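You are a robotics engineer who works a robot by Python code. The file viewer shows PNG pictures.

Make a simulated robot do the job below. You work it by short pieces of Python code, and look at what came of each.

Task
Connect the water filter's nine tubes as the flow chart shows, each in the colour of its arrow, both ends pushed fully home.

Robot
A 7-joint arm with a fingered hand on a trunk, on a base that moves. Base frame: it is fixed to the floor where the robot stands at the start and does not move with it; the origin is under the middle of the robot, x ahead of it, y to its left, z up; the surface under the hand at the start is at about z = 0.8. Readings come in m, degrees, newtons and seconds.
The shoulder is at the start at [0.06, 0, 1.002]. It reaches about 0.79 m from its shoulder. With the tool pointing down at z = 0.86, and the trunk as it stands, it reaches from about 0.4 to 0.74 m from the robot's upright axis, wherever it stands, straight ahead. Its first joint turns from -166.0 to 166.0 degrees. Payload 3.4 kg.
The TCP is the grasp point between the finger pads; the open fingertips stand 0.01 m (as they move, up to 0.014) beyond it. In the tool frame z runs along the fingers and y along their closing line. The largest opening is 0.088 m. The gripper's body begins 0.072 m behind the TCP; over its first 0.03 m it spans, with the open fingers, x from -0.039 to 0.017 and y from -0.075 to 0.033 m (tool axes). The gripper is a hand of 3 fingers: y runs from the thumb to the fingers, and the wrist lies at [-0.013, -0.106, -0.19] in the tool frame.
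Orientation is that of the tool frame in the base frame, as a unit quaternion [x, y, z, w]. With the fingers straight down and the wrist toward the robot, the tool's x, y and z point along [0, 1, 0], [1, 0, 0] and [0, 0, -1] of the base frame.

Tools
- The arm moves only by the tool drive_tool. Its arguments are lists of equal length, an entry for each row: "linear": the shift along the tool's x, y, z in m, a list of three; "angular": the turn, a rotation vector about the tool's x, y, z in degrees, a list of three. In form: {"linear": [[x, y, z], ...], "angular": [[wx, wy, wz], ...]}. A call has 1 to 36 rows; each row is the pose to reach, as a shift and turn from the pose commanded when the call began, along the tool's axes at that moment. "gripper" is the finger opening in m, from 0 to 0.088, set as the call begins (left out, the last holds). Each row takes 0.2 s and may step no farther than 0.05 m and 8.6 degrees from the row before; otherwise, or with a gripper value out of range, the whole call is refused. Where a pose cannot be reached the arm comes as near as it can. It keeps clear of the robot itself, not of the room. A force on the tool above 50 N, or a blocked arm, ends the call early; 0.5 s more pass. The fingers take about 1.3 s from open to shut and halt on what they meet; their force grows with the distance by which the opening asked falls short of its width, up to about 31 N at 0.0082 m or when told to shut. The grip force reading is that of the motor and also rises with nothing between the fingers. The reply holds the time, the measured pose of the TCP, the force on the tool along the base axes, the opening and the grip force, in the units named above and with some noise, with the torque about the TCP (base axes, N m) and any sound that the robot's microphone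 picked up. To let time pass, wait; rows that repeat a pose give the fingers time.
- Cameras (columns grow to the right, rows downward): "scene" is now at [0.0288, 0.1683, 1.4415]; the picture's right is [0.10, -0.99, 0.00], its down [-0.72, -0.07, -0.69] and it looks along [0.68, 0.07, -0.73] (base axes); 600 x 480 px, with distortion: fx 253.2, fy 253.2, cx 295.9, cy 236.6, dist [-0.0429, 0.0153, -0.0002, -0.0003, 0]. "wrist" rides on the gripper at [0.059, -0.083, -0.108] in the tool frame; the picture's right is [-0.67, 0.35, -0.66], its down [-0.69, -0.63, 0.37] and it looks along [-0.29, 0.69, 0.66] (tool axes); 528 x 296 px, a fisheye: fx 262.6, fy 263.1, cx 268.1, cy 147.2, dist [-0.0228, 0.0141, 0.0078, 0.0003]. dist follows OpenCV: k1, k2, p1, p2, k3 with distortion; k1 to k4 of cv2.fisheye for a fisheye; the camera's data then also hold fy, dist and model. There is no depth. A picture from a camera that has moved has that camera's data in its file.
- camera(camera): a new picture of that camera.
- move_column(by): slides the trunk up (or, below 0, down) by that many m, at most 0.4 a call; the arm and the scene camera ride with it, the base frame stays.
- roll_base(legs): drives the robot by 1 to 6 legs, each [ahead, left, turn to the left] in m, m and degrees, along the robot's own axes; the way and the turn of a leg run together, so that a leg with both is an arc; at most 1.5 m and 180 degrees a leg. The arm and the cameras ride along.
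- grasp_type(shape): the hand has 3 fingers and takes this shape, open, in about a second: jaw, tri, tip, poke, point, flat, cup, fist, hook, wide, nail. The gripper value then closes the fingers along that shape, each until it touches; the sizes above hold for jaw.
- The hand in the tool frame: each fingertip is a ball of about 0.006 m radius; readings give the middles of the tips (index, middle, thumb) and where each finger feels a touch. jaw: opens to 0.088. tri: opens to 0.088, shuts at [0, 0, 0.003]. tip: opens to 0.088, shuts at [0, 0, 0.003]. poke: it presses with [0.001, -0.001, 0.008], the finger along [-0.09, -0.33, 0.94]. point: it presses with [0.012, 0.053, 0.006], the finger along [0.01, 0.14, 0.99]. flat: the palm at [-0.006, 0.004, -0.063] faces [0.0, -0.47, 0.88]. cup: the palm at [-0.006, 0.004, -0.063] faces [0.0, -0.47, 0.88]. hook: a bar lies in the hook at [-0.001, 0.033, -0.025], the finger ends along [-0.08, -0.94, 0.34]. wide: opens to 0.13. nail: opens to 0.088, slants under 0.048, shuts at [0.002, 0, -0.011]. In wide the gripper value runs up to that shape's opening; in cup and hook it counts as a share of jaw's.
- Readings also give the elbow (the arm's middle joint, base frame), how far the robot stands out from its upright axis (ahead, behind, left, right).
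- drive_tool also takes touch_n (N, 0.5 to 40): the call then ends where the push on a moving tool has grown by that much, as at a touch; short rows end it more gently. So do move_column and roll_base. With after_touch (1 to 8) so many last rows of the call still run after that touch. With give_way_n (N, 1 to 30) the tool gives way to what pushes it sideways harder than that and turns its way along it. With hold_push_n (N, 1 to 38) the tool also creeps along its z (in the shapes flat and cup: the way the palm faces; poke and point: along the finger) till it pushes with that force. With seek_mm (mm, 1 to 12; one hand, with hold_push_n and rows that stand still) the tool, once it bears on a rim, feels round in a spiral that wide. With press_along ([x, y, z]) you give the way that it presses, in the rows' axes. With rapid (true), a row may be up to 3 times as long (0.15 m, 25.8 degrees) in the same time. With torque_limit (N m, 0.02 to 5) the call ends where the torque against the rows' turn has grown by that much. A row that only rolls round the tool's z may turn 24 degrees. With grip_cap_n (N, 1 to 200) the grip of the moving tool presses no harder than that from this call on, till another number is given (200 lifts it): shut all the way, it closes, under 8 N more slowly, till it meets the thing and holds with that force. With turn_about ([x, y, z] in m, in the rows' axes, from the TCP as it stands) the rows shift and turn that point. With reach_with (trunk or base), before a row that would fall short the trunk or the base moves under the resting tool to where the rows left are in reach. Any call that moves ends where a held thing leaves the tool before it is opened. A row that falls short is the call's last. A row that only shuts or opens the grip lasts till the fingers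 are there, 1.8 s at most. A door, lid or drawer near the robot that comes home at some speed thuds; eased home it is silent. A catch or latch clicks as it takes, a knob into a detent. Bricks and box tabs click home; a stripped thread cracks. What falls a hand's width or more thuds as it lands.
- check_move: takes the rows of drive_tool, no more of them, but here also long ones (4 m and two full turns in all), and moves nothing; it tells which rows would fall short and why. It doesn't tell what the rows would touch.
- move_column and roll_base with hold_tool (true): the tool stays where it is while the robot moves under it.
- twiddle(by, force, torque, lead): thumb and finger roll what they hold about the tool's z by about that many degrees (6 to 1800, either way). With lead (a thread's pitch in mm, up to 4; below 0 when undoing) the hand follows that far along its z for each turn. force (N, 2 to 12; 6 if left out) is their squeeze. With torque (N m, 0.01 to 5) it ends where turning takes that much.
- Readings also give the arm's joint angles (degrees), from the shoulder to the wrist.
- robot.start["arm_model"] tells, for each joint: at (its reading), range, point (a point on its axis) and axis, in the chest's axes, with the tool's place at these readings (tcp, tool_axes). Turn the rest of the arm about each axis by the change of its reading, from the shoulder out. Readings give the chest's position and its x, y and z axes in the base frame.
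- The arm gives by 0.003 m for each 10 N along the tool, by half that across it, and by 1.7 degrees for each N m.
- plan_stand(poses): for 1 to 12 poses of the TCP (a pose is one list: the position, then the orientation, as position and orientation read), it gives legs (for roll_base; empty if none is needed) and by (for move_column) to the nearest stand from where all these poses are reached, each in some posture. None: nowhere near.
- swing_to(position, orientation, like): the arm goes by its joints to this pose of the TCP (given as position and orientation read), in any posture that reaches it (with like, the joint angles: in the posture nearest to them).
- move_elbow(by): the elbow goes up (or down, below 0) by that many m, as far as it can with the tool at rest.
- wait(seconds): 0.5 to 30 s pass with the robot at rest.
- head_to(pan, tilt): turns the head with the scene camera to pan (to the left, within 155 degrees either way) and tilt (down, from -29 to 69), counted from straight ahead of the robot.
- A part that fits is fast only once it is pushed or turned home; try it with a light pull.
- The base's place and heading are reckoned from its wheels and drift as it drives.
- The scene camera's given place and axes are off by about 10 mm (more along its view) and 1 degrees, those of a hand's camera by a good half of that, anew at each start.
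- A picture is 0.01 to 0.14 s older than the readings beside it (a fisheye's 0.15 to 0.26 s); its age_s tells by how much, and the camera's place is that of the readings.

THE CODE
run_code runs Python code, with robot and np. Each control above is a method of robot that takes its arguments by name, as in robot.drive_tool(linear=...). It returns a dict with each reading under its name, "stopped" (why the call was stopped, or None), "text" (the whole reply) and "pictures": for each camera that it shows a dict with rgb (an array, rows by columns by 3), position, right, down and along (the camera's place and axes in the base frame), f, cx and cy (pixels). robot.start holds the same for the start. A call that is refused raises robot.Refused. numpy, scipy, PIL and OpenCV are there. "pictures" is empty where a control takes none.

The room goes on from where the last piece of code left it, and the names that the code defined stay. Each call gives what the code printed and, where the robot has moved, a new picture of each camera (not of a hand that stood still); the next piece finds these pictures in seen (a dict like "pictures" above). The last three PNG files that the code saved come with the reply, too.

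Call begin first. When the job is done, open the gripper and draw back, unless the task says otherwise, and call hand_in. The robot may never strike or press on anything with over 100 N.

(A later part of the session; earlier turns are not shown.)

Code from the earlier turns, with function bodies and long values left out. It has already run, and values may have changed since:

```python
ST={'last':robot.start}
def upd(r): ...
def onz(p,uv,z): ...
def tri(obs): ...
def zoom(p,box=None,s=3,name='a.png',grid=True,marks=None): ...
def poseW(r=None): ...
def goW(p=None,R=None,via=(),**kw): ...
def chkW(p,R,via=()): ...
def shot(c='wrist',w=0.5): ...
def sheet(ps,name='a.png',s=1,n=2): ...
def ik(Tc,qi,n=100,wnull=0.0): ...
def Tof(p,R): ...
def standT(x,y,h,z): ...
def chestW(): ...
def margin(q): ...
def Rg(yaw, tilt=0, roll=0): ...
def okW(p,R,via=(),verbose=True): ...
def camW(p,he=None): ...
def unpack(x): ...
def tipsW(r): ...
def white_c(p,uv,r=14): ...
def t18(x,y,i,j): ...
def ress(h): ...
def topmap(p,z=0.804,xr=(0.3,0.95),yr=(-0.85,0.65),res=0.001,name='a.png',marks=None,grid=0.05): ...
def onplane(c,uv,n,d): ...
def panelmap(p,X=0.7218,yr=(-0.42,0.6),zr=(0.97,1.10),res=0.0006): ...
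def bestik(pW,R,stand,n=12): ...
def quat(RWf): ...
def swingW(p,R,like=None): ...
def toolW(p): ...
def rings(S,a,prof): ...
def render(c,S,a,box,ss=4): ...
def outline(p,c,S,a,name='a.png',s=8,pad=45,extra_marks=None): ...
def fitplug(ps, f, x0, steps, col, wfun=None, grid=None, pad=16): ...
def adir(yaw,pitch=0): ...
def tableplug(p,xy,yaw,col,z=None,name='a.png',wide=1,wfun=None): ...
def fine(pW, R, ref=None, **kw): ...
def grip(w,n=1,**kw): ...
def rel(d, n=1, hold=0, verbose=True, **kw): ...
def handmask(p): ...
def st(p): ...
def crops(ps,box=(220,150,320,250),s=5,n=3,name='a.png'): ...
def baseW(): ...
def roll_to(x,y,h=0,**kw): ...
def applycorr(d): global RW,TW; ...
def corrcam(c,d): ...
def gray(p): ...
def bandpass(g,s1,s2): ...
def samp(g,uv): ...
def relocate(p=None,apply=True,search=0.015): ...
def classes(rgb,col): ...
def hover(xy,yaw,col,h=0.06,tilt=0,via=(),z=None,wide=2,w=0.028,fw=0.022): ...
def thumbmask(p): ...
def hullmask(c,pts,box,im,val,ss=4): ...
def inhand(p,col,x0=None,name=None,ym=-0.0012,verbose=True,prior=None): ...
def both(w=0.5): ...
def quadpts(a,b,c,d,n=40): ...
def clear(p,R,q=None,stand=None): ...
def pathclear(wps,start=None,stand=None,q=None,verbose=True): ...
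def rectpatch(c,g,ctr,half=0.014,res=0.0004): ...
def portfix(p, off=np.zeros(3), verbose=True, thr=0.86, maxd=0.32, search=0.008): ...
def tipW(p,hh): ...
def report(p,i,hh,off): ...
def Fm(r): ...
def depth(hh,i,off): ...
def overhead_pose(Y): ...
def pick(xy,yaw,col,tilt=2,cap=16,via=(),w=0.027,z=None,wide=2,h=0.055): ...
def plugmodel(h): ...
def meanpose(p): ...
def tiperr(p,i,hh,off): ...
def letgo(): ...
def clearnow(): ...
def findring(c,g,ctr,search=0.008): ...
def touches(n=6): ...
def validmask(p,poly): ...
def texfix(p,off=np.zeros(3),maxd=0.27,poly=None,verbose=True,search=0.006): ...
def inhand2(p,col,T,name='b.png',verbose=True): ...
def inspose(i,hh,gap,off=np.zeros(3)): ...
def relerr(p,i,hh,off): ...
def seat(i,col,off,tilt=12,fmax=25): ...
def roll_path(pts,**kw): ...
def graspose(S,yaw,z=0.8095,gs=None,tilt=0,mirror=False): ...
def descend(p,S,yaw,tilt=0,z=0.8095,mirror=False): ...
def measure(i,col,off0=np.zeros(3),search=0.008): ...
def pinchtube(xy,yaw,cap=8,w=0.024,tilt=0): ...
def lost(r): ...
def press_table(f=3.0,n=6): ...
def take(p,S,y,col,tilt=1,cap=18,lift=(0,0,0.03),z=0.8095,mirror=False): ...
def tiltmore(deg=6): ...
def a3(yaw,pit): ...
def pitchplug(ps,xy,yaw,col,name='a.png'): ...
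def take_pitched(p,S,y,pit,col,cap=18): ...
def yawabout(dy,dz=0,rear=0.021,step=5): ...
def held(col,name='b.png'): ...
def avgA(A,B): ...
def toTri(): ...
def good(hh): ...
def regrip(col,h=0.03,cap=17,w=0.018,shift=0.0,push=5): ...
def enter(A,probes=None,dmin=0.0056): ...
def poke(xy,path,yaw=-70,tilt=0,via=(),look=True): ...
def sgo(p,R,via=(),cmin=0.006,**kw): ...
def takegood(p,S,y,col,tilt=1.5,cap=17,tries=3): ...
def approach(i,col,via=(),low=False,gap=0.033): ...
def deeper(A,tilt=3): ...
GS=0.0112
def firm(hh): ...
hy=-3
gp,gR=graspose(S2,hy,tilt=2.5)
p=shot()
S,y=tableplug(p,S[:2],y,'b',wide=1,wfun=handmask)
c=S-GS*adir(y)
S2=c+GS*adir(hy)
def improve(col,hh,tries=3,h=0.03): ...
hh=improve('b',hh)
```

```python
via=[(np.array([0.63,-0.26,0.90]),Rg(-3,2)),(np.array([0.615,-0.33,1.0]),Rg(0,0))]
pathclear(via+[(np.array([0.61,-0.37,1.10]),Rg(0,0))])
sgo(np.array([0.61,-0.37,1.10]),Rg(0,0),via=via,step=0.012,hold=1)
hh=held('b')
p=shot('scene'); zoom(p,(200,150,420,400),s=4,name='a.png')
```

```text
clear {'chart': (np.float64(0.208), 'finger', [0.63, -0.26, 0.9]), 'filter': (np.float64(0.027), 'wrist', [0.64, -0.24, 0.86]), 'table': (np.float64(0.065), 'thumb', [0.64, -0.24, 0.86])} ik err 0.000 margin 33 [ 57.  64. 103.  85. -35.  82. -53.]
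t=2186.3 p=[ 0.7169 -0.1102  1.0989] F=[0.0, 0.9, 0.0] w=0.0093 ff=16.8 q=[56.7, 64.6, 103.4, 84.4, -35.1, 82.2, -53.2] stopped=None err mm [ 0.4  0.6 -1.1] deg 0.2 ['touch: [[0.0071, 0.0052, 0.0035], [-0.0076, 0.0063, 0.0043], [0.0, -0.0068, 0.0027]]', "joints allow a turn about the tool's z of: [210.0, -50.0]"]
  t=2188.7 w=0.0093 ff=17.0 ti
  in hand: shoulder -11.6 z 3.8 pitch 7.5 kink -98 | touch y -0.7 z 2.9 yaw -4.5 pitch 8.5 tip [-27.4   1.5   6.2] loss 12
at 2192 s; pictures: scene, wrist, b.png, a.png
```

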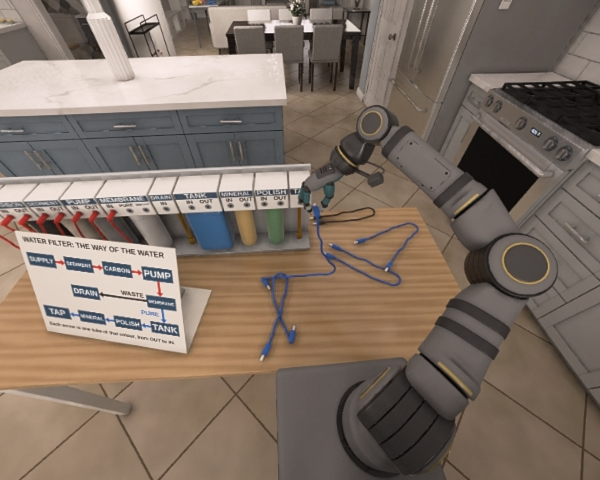

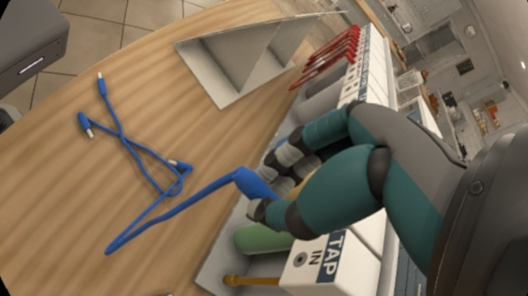

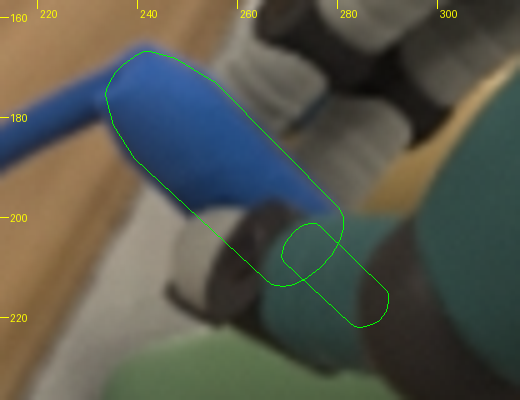

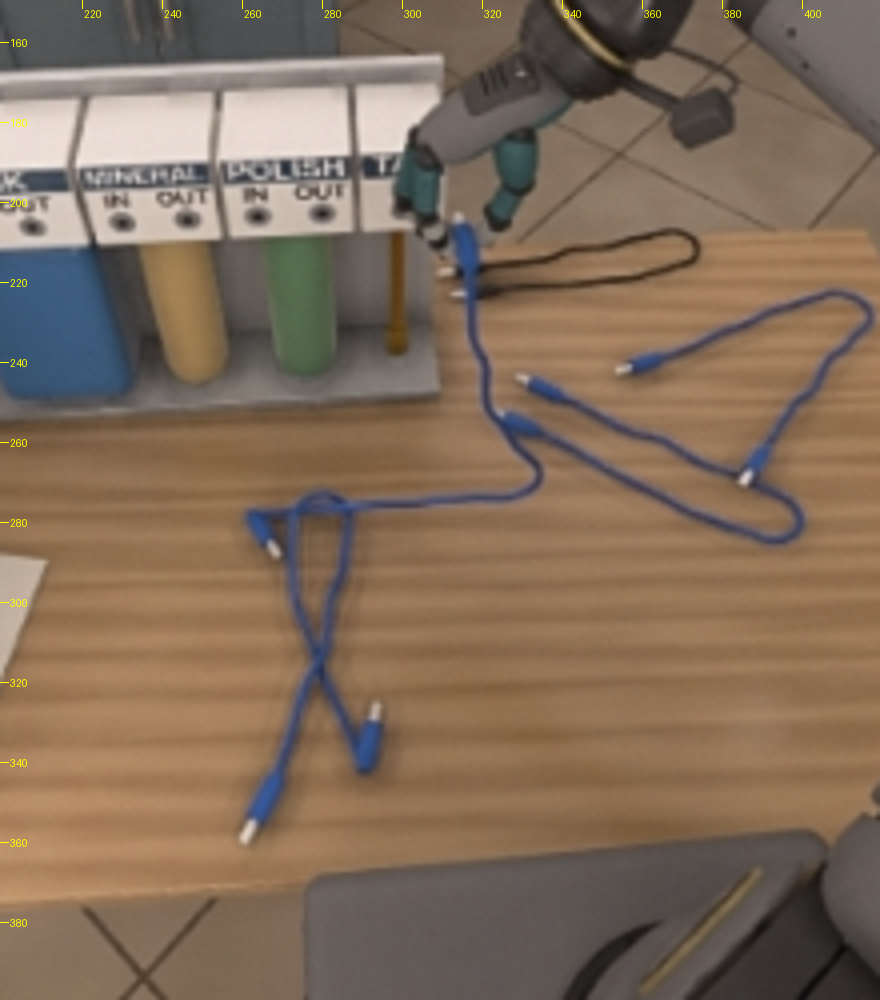

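```python
ims=[]
for P in ([0.61,-0.39,1.17],[0.60,-0.39,1.23],[0.60,-0.39,1.28]):
    sgo(np.array(P),Rg(0,0),step=0.008,hold=1,verbose=False)
    p=shot('scene'); ims.append(p); print(poseW()[0],ST['last']['width'])
crops(ims,box=(220,100,400,380),s=3,name='a.png')
```

```text
[ 0.6096 -0.3886  1.1693] 0.0093
[ 0.5995 -0.3918  1.2307] 0.0093
[ 0.6    -0.3883  1.2796] 0.0093
at 2202 s; pictures: scene, wrist, a.png
```

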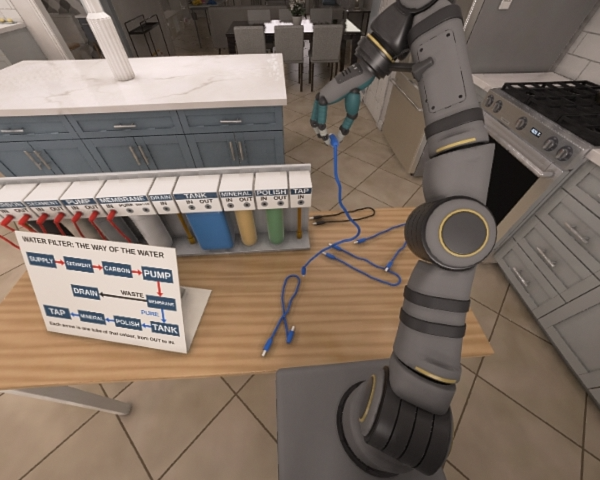

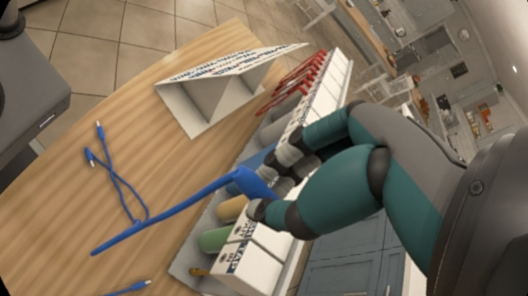

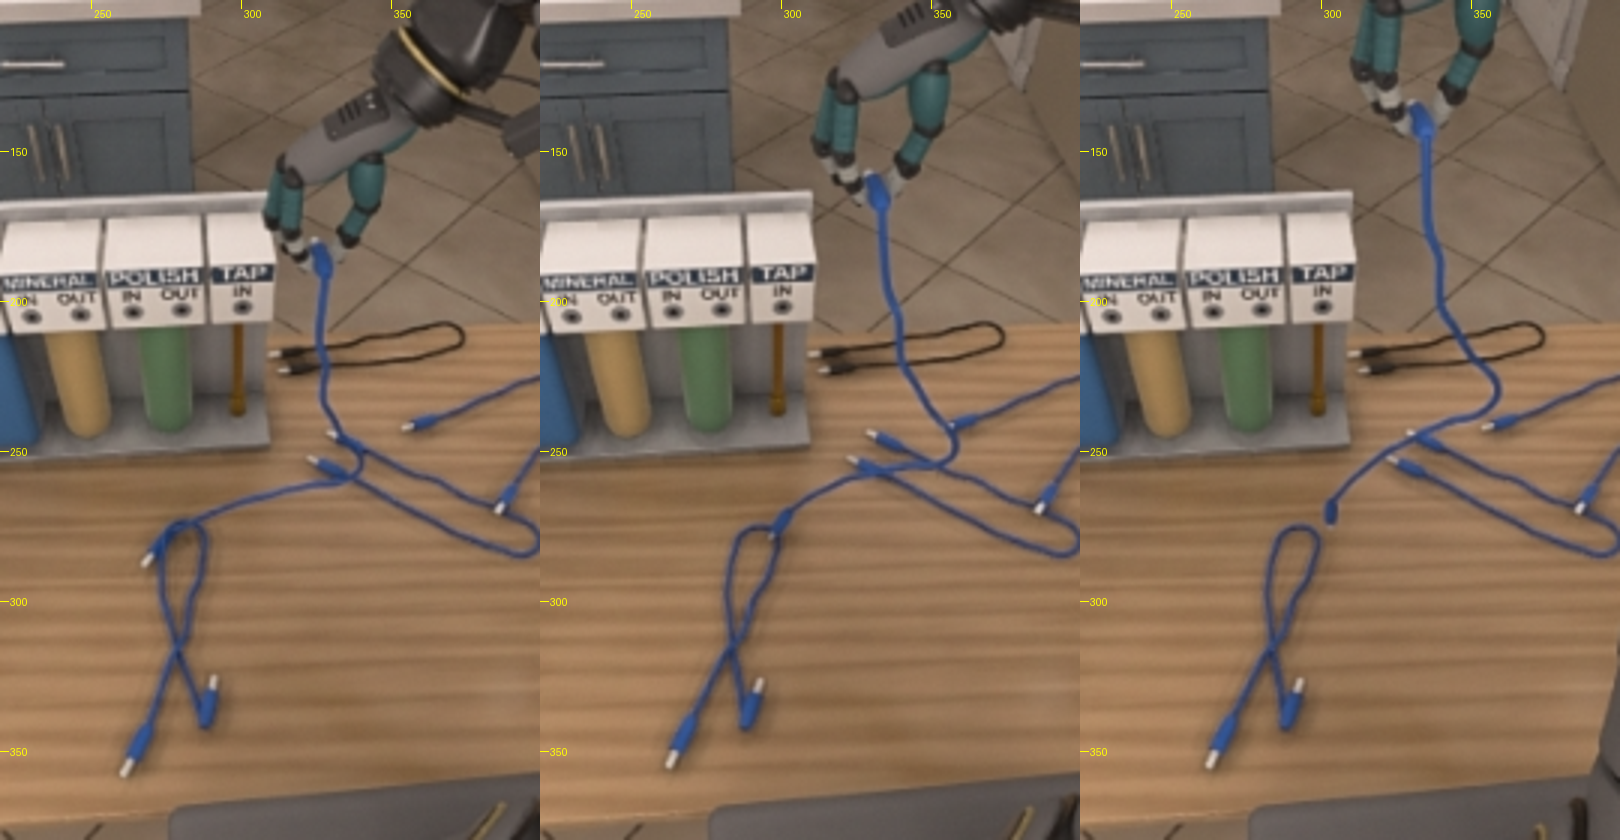

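```python
ps=shot('scene'); pw=shot()
zoom(pw,(60,150,260,290),s=5,name='a.png')
hh=held('b')
print(onz(camW(ps),(303,275),0.80),onz(camW(ps),(303,275),0.83),onz(camW(ps),(303,275),0.86))
```

```text
t=2203.8 w=0.0092 ff=17.3 ti
  in hand: shoulder -9.9 z 4.0 pitch 8.7 kink -115 | touch y -0.7 z 2.9 yaw -3.3 pitch 2.7 tip [-25.7   0.8   6.2] loss 92
[[ 0.6164 -0.3463  0.8   ]] [[ 0.5976 -0.3442  0.83  ]] [[ 0.5788 -0.3421  0.86  ]]
at 2204 s; pictures: scene, wrist, a.png, b.png
```

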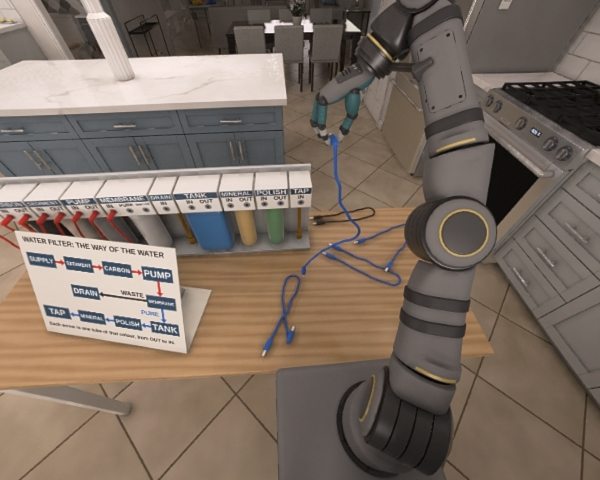

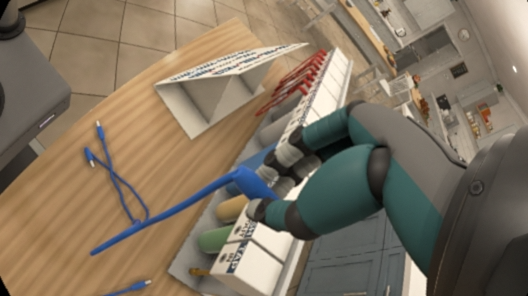

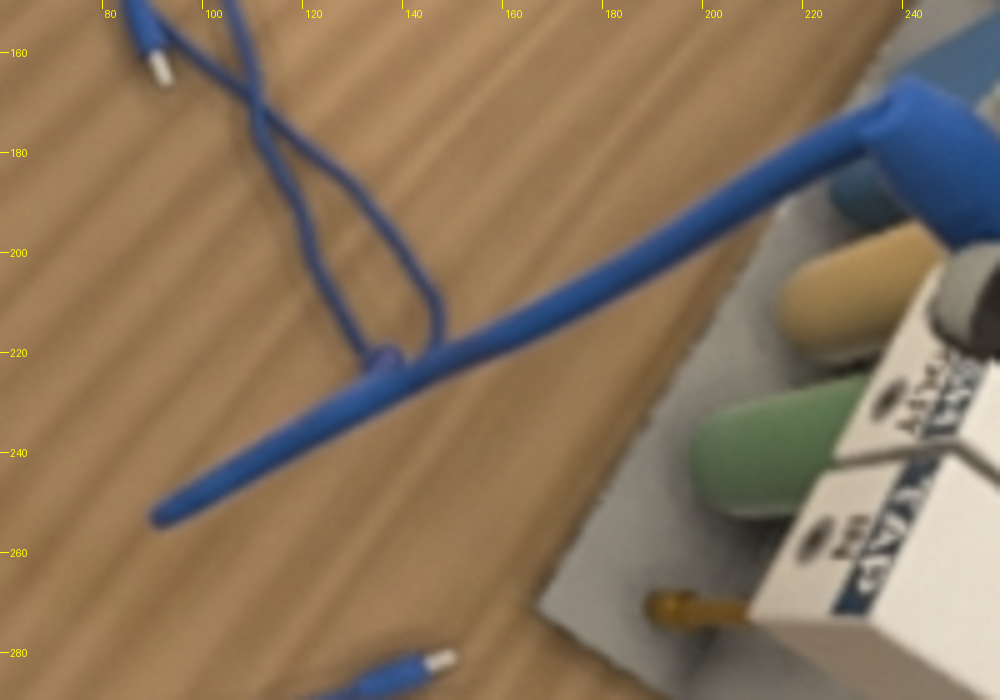

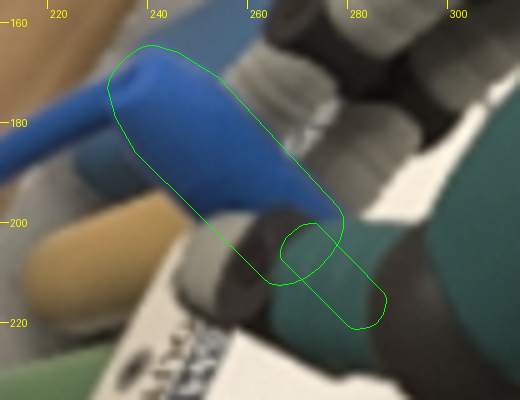

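```python
Pf=tri([(camW(ps),(303.5,270)),(camW(pw),(136,222))]); print(Pf, poseW()[0])
r=roll_to(0.15,-0.26,0,touch_n=8)
print(poseW()[0])
ps=shot('scene'); zoom(ps,(220,100,420,380),s=3,name='a.png')
```

```text
(array([ 0.5948, -0.3453,  0.8619]), [array([0.1099, 0.0663]), array([ 0.1716, -0.062 ])]) [ 0.6    -0.3883  1.2795]
base [ 0.1506 -0.2574 -0.0606] stopped None ['touch: [[0.0072, 0.0059, 0.0035], [-0.0077, 0.0065, 0.0038], [0.0002, -0.0068, 0.0014]]'] w 0.0092
[ 0.6085 -0.2042  1.2811]
at 2210 s; pictures: scene, wrist, a.png
```

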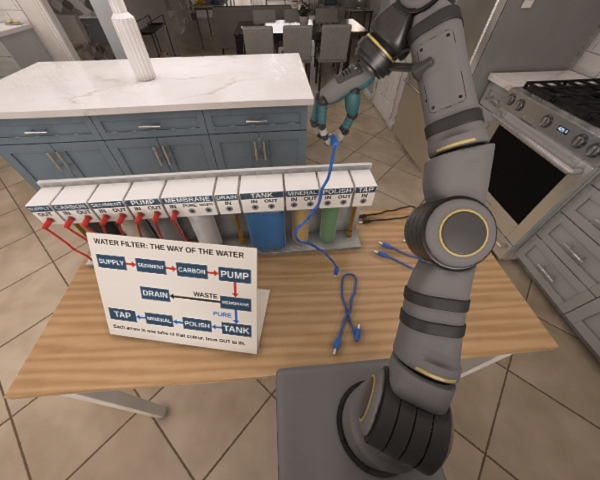

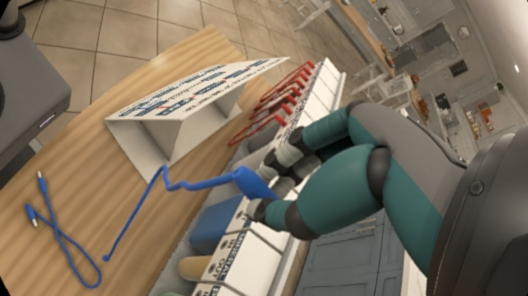

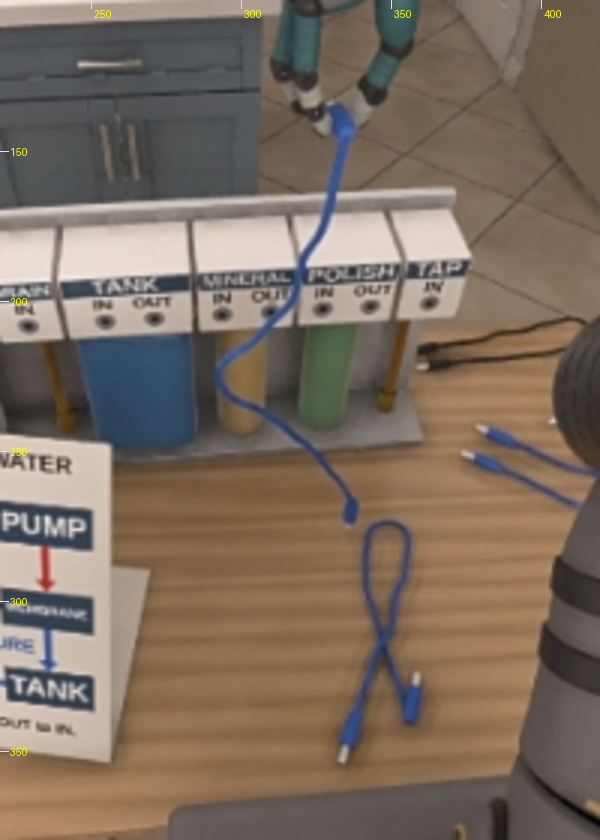

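```python
p=relocate()
sgo(np.array([0.615,-0.135,1.28]),Rg(0,0),step=0.01,hold=3,verbose=False)
upd(robot.wait(seconds=2)); ims=[shot('scene')]
for P in ([0.61,-0.135,1.22],[0.57,-0.135,1.17],[0.60,-0.10,1.11]):
    sgo(np.array(P),Rg(0,0),step=0.008,hold=1,verbose=False)
    p=shot('scene'); ims.append(p); print(poseW()[0],ST['last']['width'])
crops(ims,box=(230,110,390,330),s=3,name='a.png',n=4)
```

```text
relocate [ 0.0011 -0.0014 -0.0539] scores [0.96 0.95 0.89 0.97 0.98 0.95 0.94 0.93 0.94 0.9  0.9  0.94]
base [ 0.1515 -0.2592 -0.1146]
[ 0.611  -0.136   1.2201] 0.0092
[ 0.5684 -0.1344  1.1701] 0.0089
[ 0.6024 -0.1012  1.1121] 0.0096
at 2228 s; pictures: scene, wrist, a.png
```

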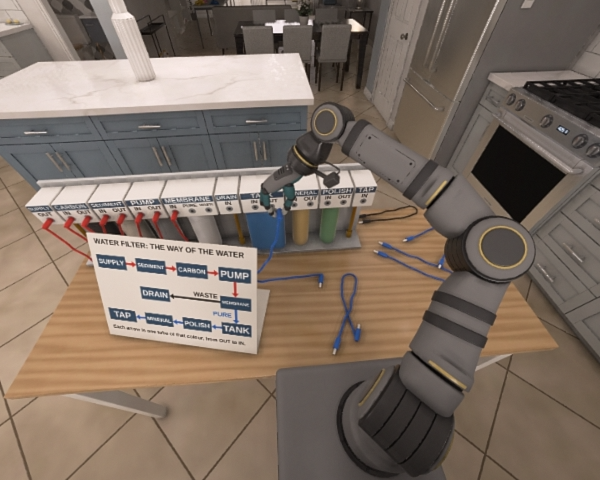

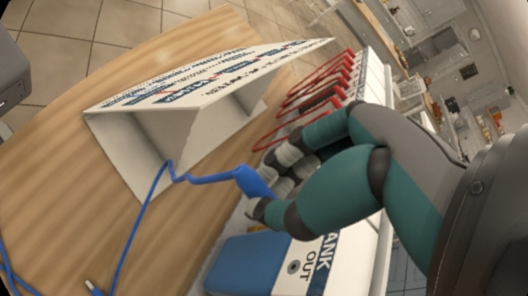

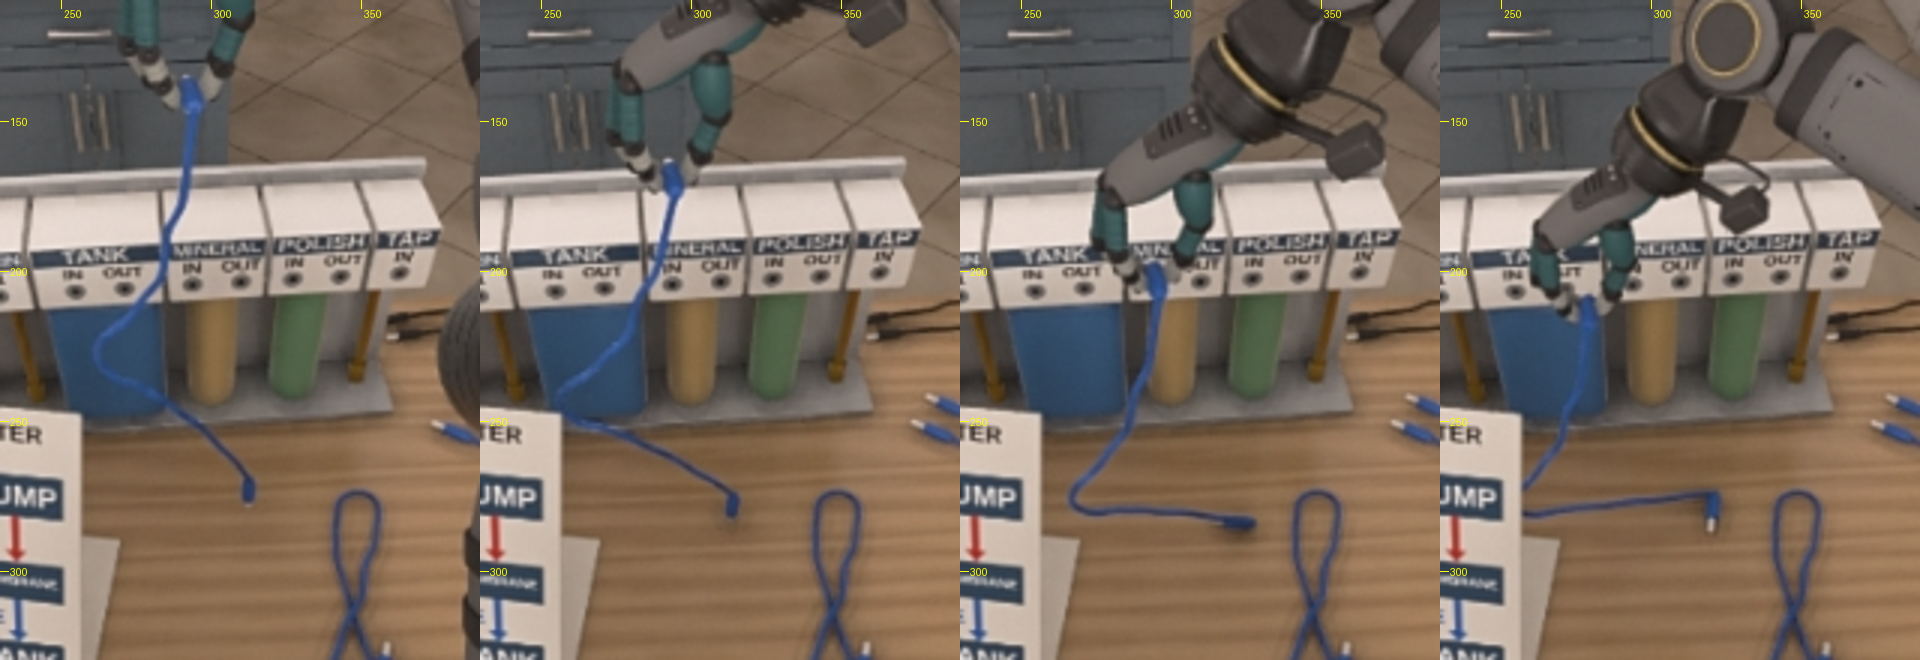

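```python
hh0=held('b')
A=approach(11,'b')
print(A['off'],A['hh'])
```

```text
t=2229.1 w=0.0096 ff=16.7 ti
  in hand: shoulder -12.1 z 4.4 pitch 4.4 kink -94 | touch y -0.8 z 2.9 yaw 4.0 pitch 3.2 tip [-27.9  -2.7   5.1] loss 22
clear {'chart': (np.float64(0.076), 'tip', [0.62, -0.08, 1.11]), 'filter': (np.float64(0.043), 'palm', [0.66, -0.03, 1.03]), 'table': (np.float64(0.232), 'thumb', [0.66, -0.03, 1.03])} ik err 0.000 margin 39 [ 28.  66.  88.  75. -40.  67. -48.]
  texfix mm [ 1.6 -0.4 -1. ] n 2439 rms 0.36
  ring mm [ 1.6 -0.4 -1.1] 0.96
  in hand: shoulder -12.2 z 4.3 pitch 9.5 kink -97 | touch y -0.9 z 2.5 yaw -0.2 pitch 0.0 tip [-28.   -0.9   6.5] loss 20
[ 0.0016 -0.0004 -0.0011] {'S': array([-0.0121, -0.0009,  0.0046]), 'a': array([-0.9932,  0.0026,  0.1163]), 'x': array([ -0.0122,   0.0043,   9.5389, -96.6824]), 'loss': np.float64(20.49774932861328)}
at 2234 s; pictures: scene, wrist, b.png, a.png
```

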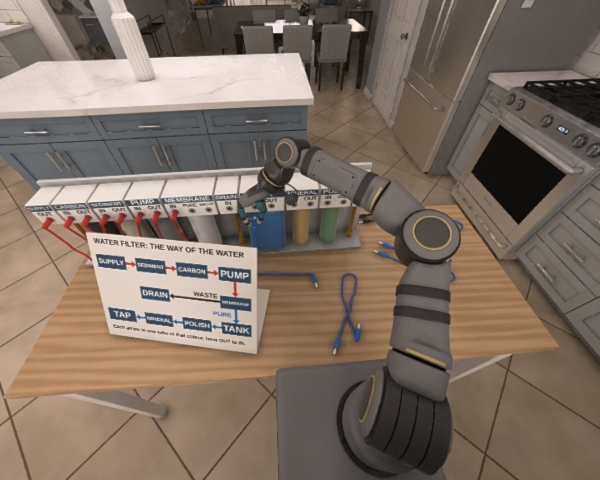

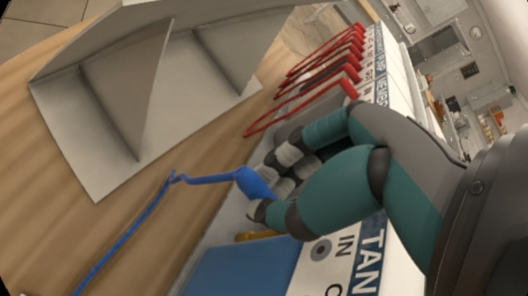

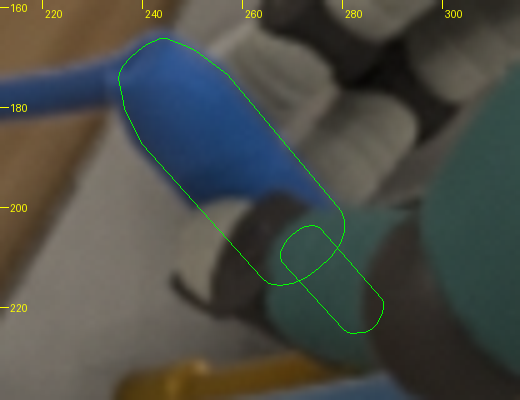

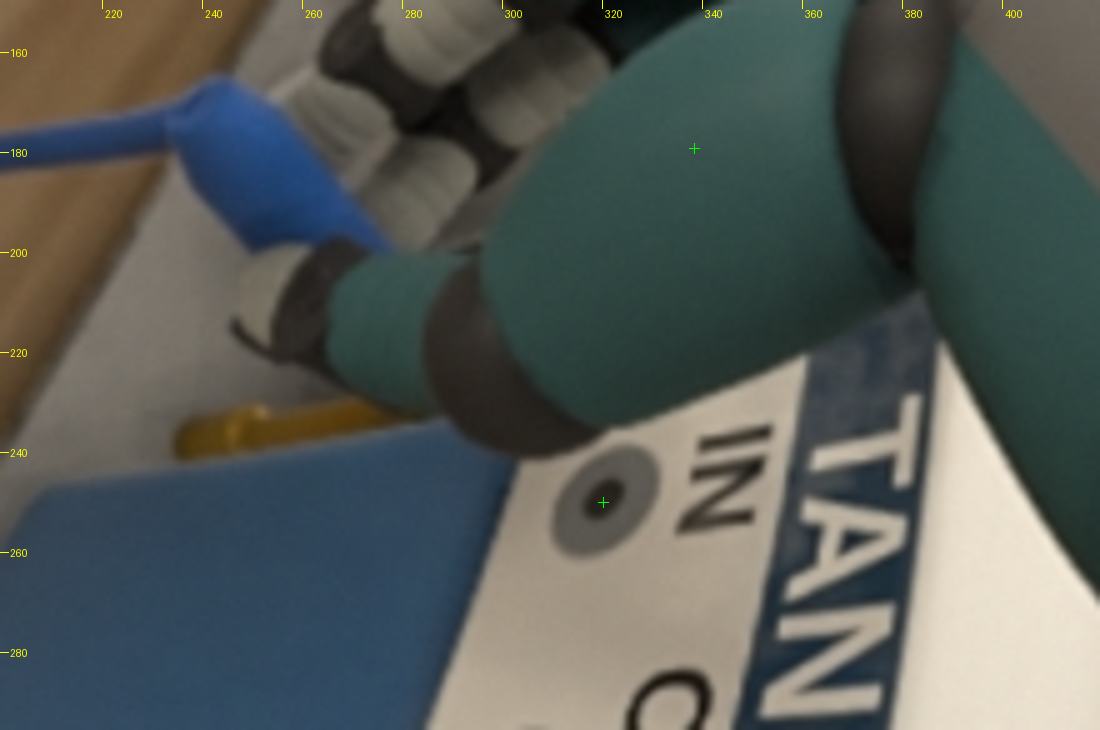

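```python
a=np.array([-0.995,-0.02,0.095]); a/=np.linalg.norm(a); A['hh']['a']=a
ok=enter(A); print(ok)
```

```text
at gap [[-3.5, 1.1, -1.5], [-3.6, 1.1, -1.5]]
  probe [0. 0.] tip-port [ 2.8  3.5 -0.8] [-0.7 -0.4  0.3] touch w 0.0096
  probe [ 0. -2.] tip-port [ 3.5  2.1 -4.6] [-1.2 -0.2 -0.2] touch w 0.0081
  probe [0. 2.] tip-port [3.3 2.3 0. ] [-0.8 -0.1  0.1] touch w 0.0088
  probe [-2.   0.3] tip-port [ 4.3  0.7 -1.3] [-0.8  0.1  0.4] touch w 0.0092
  probe [ 2.  -0.3] tip-port [ 4.2  5.3 -1.6] [-1.6  0.2 -0. ] touch w 0.0092
  probe [-1.8 -2.2] tip-port [ 3.1 -0.2 -3.2] [-1.1  0.3  0. ] touch w 0.0092
  probe [1.8 2.2] tip-port [3.5 3.8 0.9] [-0.7  0.2 -0.3] touch w 0.0088
  probe [-1.8  2.6] tip-port [3.6 0.7 1.1] [-0.9  0.2 -0.2] touch w 0.0089
  probe [ 1.8 -2.6] tip-port [ 2.9  5.9 -2.8] [-0.6 -0.1 -0.7] touch w 0.0088
  NOT IN
False
at 2277 s; pictures: scene, wrist, c.png
```

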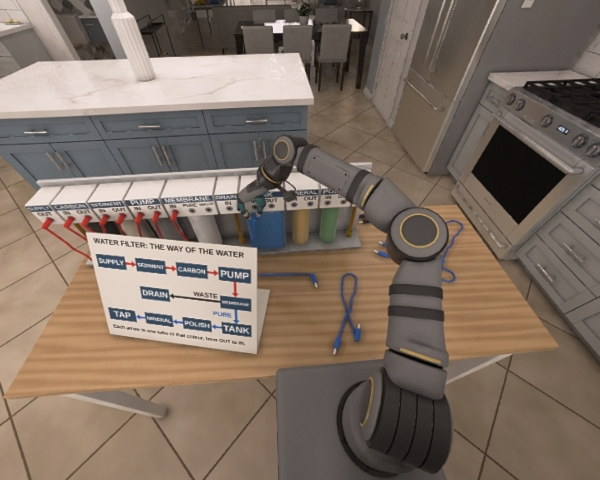

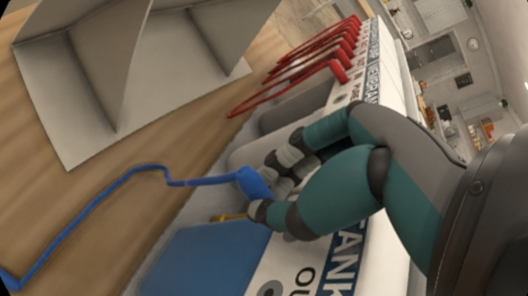

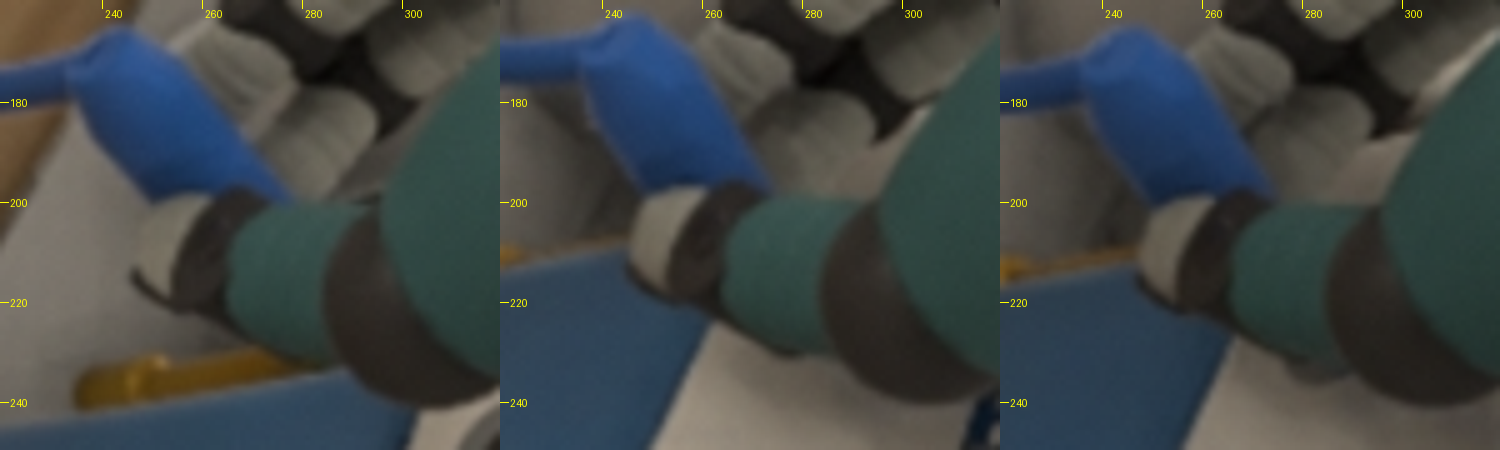

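```python
rel([-0.02,0,0],3,hold=1)
A=approach(11,'b',low=True)
print(A['off'],A['hh'])
ps=shot('scene'); zoom(ps,(220,170,300,240),s=10,name='c.png')
```

```text
t=2278.0 W=[ 0.6684 -0.0301  1.0217] F=[ 0.3 -0.6  0. ] w=0.0100 ff=17.3 ['touch: [[0.0059, 0.0059, 0.0032], [-0.007, 0.0056, 0.0043], [-0.0007, -0.0073, 0.0021]]']
clear {'chart': (np.float64(0.09), 'finger', [0.66, -0.03, 1.03]), 'filter': (np.float64(0.043), 'palm', [0.66, -0.03, 1.03]), 'table': (np.float64(0.232), 'thumb', [0.66, -0.03, 1.03])} ik err 0.000 margin 49 [ 28.  63.  84.  75. -35.  66. -50.]
  texfix mm [ 2.9 -0.4 -1.2] n 2412 rms 0.36
  ring mm [ 2.9 -1.  -1.1] 0.90
  in hand: shoulder -12.7 z 5.1 pitch 14.0 kink -105 | touch y -0.8 z 3.3 yaw 3.2 pitch 10.2 tip [-28.2  -2.4   9.5] loss 27
[ 0.0029 -0.001  -0.0011] {'S': array([-0.0125, -0.0015,  0.0064]), 'a': array([-0.9801, -0.0561,  0.1906]), 'x': array([  -0.0127,    0.0051,   14.0063, -104.564 ]), 'loss': np.float64(27.03486442565918)}
at 2282 s; pictures: scene, wrist, b.png, a.png, c.png
```

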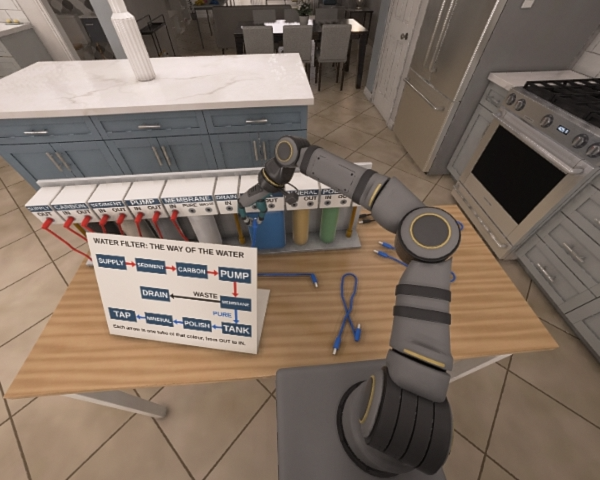

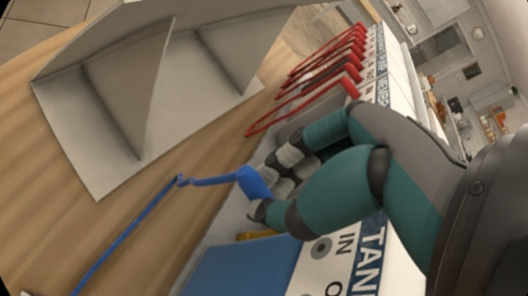

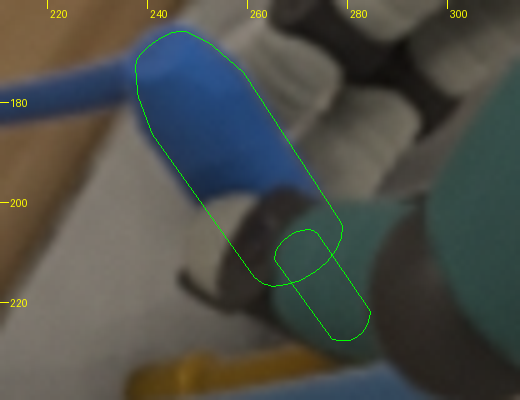

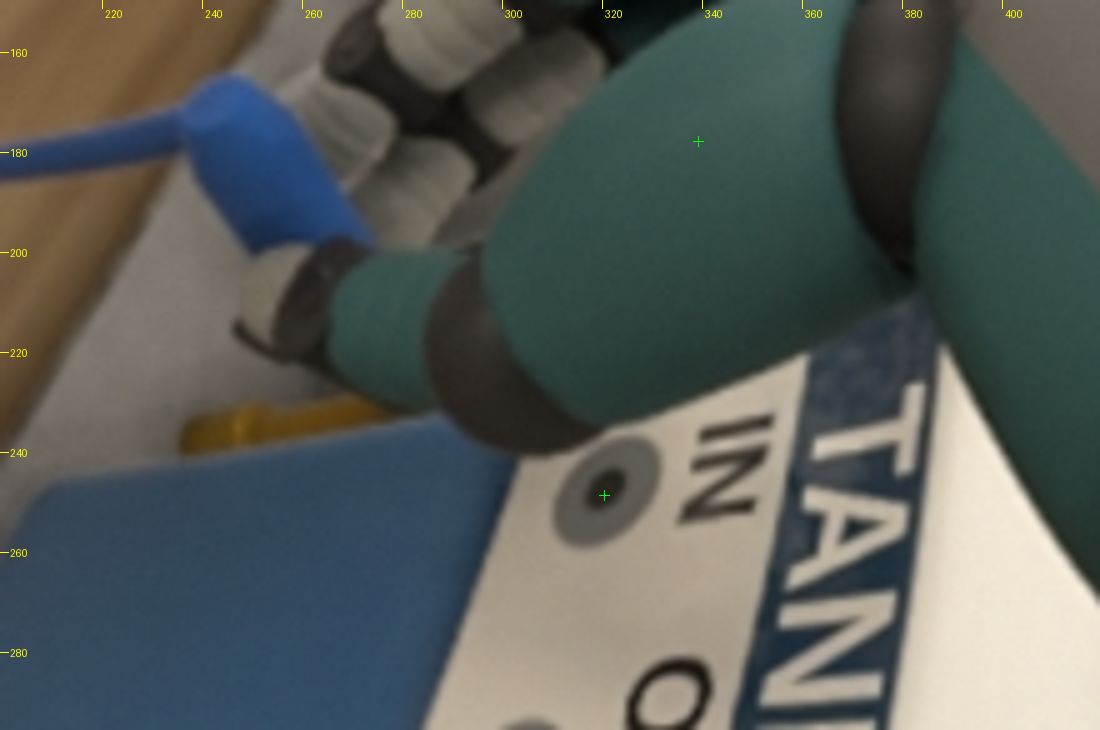

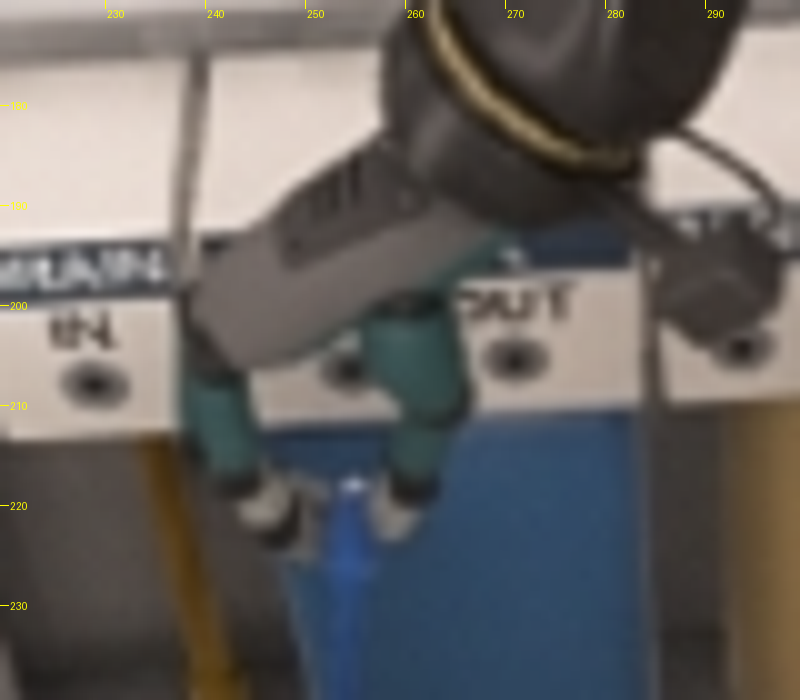

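```python
via=[(np.array([0.645,-0.09,0.96]),Rg(-5,1))]
pathclear(via+[(np.array([0.645,-0.15,0.845]),Rg(-10,1.5)),(np.array([0.645,-0.15,0.81]),Rg(-10,1.5))])
sgo(np.array([0.645,-0.15,0.842]),Rg(-10,1.5),via=via,step=0.012,hold=1)
hh=held('b')
```

```text
clear {'chart': (np.float64(0.087), 'finger', [0.65, -0.08, 0.98]), 'filter': (np.float64(0.03), 'flange', [0.64, -0.1, 0.94]), 'table': (np.float64(0.015), 'thumb', [0.64, -0.15, 0.81])} ik err 0.000 margin 41 [ 48.  77.  67.  97. -47.  39. -57.]
t=2286.4 p=[0.6655 0.1095 0.8421] F=[-0.1, -0.7, 0.7] w=0.0091 ff=16.8 q=[50.2, 74.5, 71.0, 99.2, -46.4, 41.4, -54.2] stopped=None err mm [-0.8  1.4  0.1] deg 0.4 ['touch: [[0.006, 0.0055, 0.0038], [-0.0068, 0.0061, 0.0051], [0.0001, -0.0072, 0.0028]]', "joints allow a turn about the tool's z of: [260.0, -130.0]"]
  t=2287.4 w=0.0091 ff=17.1 ti
  in hand: shoulder -11.4 z 5.7 pitch 14.3 kink 49 | touch y -0.9 z 4.1 yaw 2.1 pitch 10.1 tip [-26.9  -1.9  10. ] loss 8
at 2287 s; pictures: scene, wrist, b.png
```

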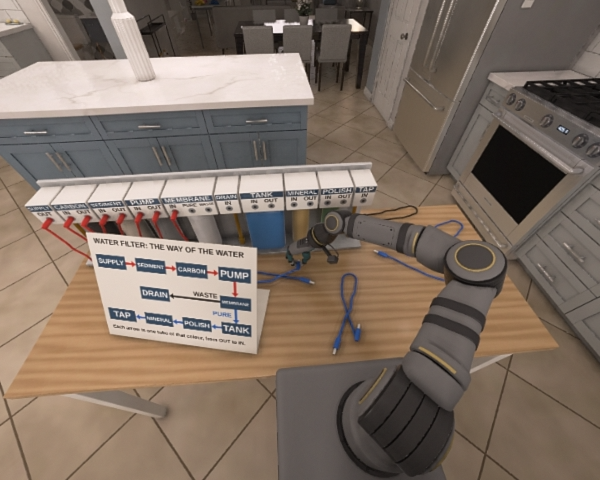

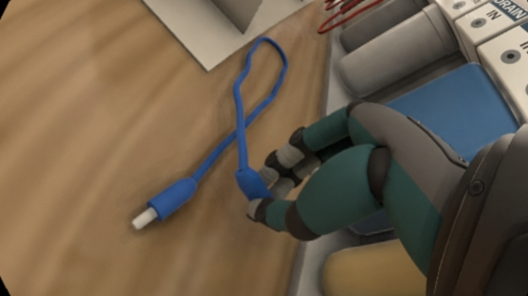

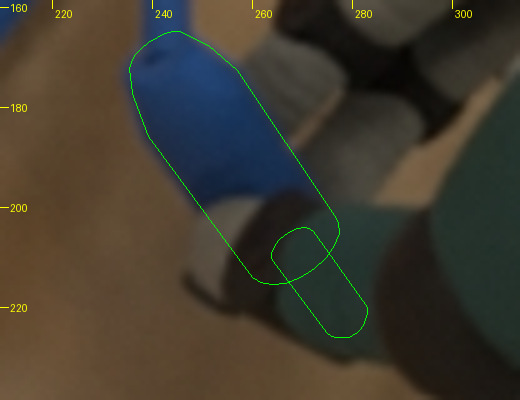

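```python
hh=regrip('b',h=0.032,cap=17)
hh=improve('b',hh,h=0.032)
```

```text
on table z 0.8094 Fz 3.1 [[0.0107, 0.0124, 0.0084], None, None]
  closed w 0.0069 [[0.0081, 0.0086, 0.0023], [-0.0069, 0.0106, 0.0031], [0.0001, -0.0113, 0.0029]]
  t=2301.6 w=0.0057 ff=11.8 ti
  in hand: shoulder -9.1 z 1.9 pitch 6.6 kink 27 | touch y 0.3 z 3.0 yaw -3.9 pitch -5.5 tip [-25.    2.    3.9] loss 20
  GRIP DOUBTFUL
  on table z 0.8106 Fz 3.3 [[0.011, 0.015, 0.01], None, [0.0026, -0.019, 0.0098]]
  closed w 0.007 [[0.0079, 0.0079, 0.0029], [-0.0087, 0.0079, 0.003], [-0.0012, -0.011, 0.0022]]
  t=2313.3 w=0.0056 ff=16.7 ti
  in hand: shoulder -9.0 z 1.3 pitch 2.8 kink 71 | touch y -1.1 z 2.5 yaw -5.2 pitch 12.7 tip [-24.8   1.1   3. ] loss 23
  GRIP DOUBTFUL
  on table z 0.8106 Fz 3.8 [None, None, [0.0035, -0.0178, 0.0101]]
  closed w 0.0075 [[0.0083, 0.0082, 0.003], [-0.0058, 0.0101, 0.0037], [-0.0005, -0.0096, 0.0016]]
  t=2325.7 w=0.0069 ff=16.6 ti
  in hand: shoulder -7.0 z 0.8 pitch 6.6 kink 36 | touch y 0.0 z 1.9 yaw -6.9 pitch 0.9 tip [-22.8   2.8   3.1] loss 47
  GRIP DOUBTFUL
  on table z 0.8107 Fz 4.0 [[0.0106, 0.0149, 0.0107], None, [0.0029, -0.0194, 0.0096]]
  closed w 0.0048 [[0.008, 0.008, 0.0037], [-0.0096, 0.0069, 0.0017], [-0.0015, -0.0108, 0.0018]]
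  t=2341.2 w=0.0048 ff=17.2 ti
  in hand: shoulder -5.1 z 0.6 pitch 8.0 kink 24 | touch y -1.5 z 3.3 yaw 6.1 pitch 1.2 tip [-20.9  -3.8   3.9] loss 67
at 2341 s; pictures: scene, wrist, b.png
```

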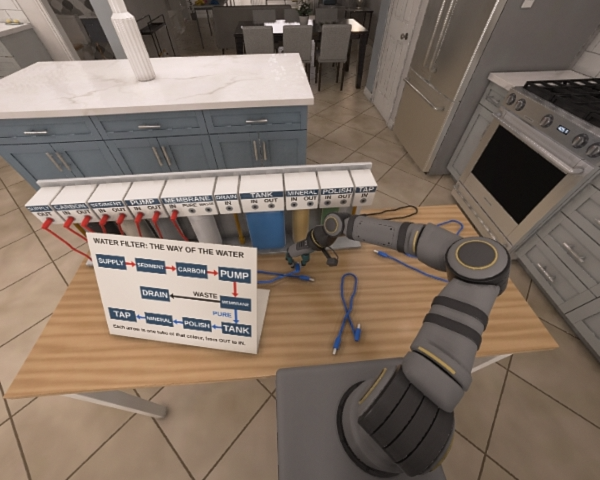

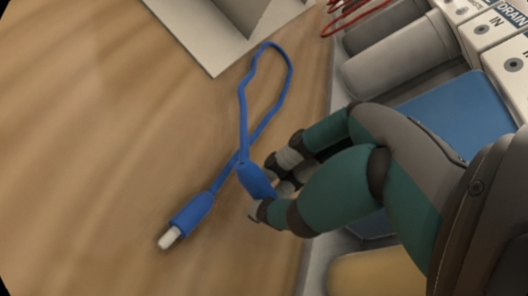

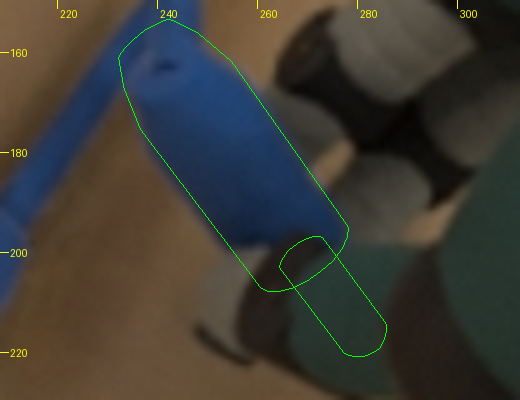

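```python
p=shot()
topmap(p,z=0.804,xr=(0.5,0.72),yr=(-0.26,0.08),res=0.0003,name='a.png',grid=0.02); print(poseW()[0])
```

```text
[ 0.6368 -0.1457  0.8419]
at 2342 s; pictures: scene, wrist, a.png
```

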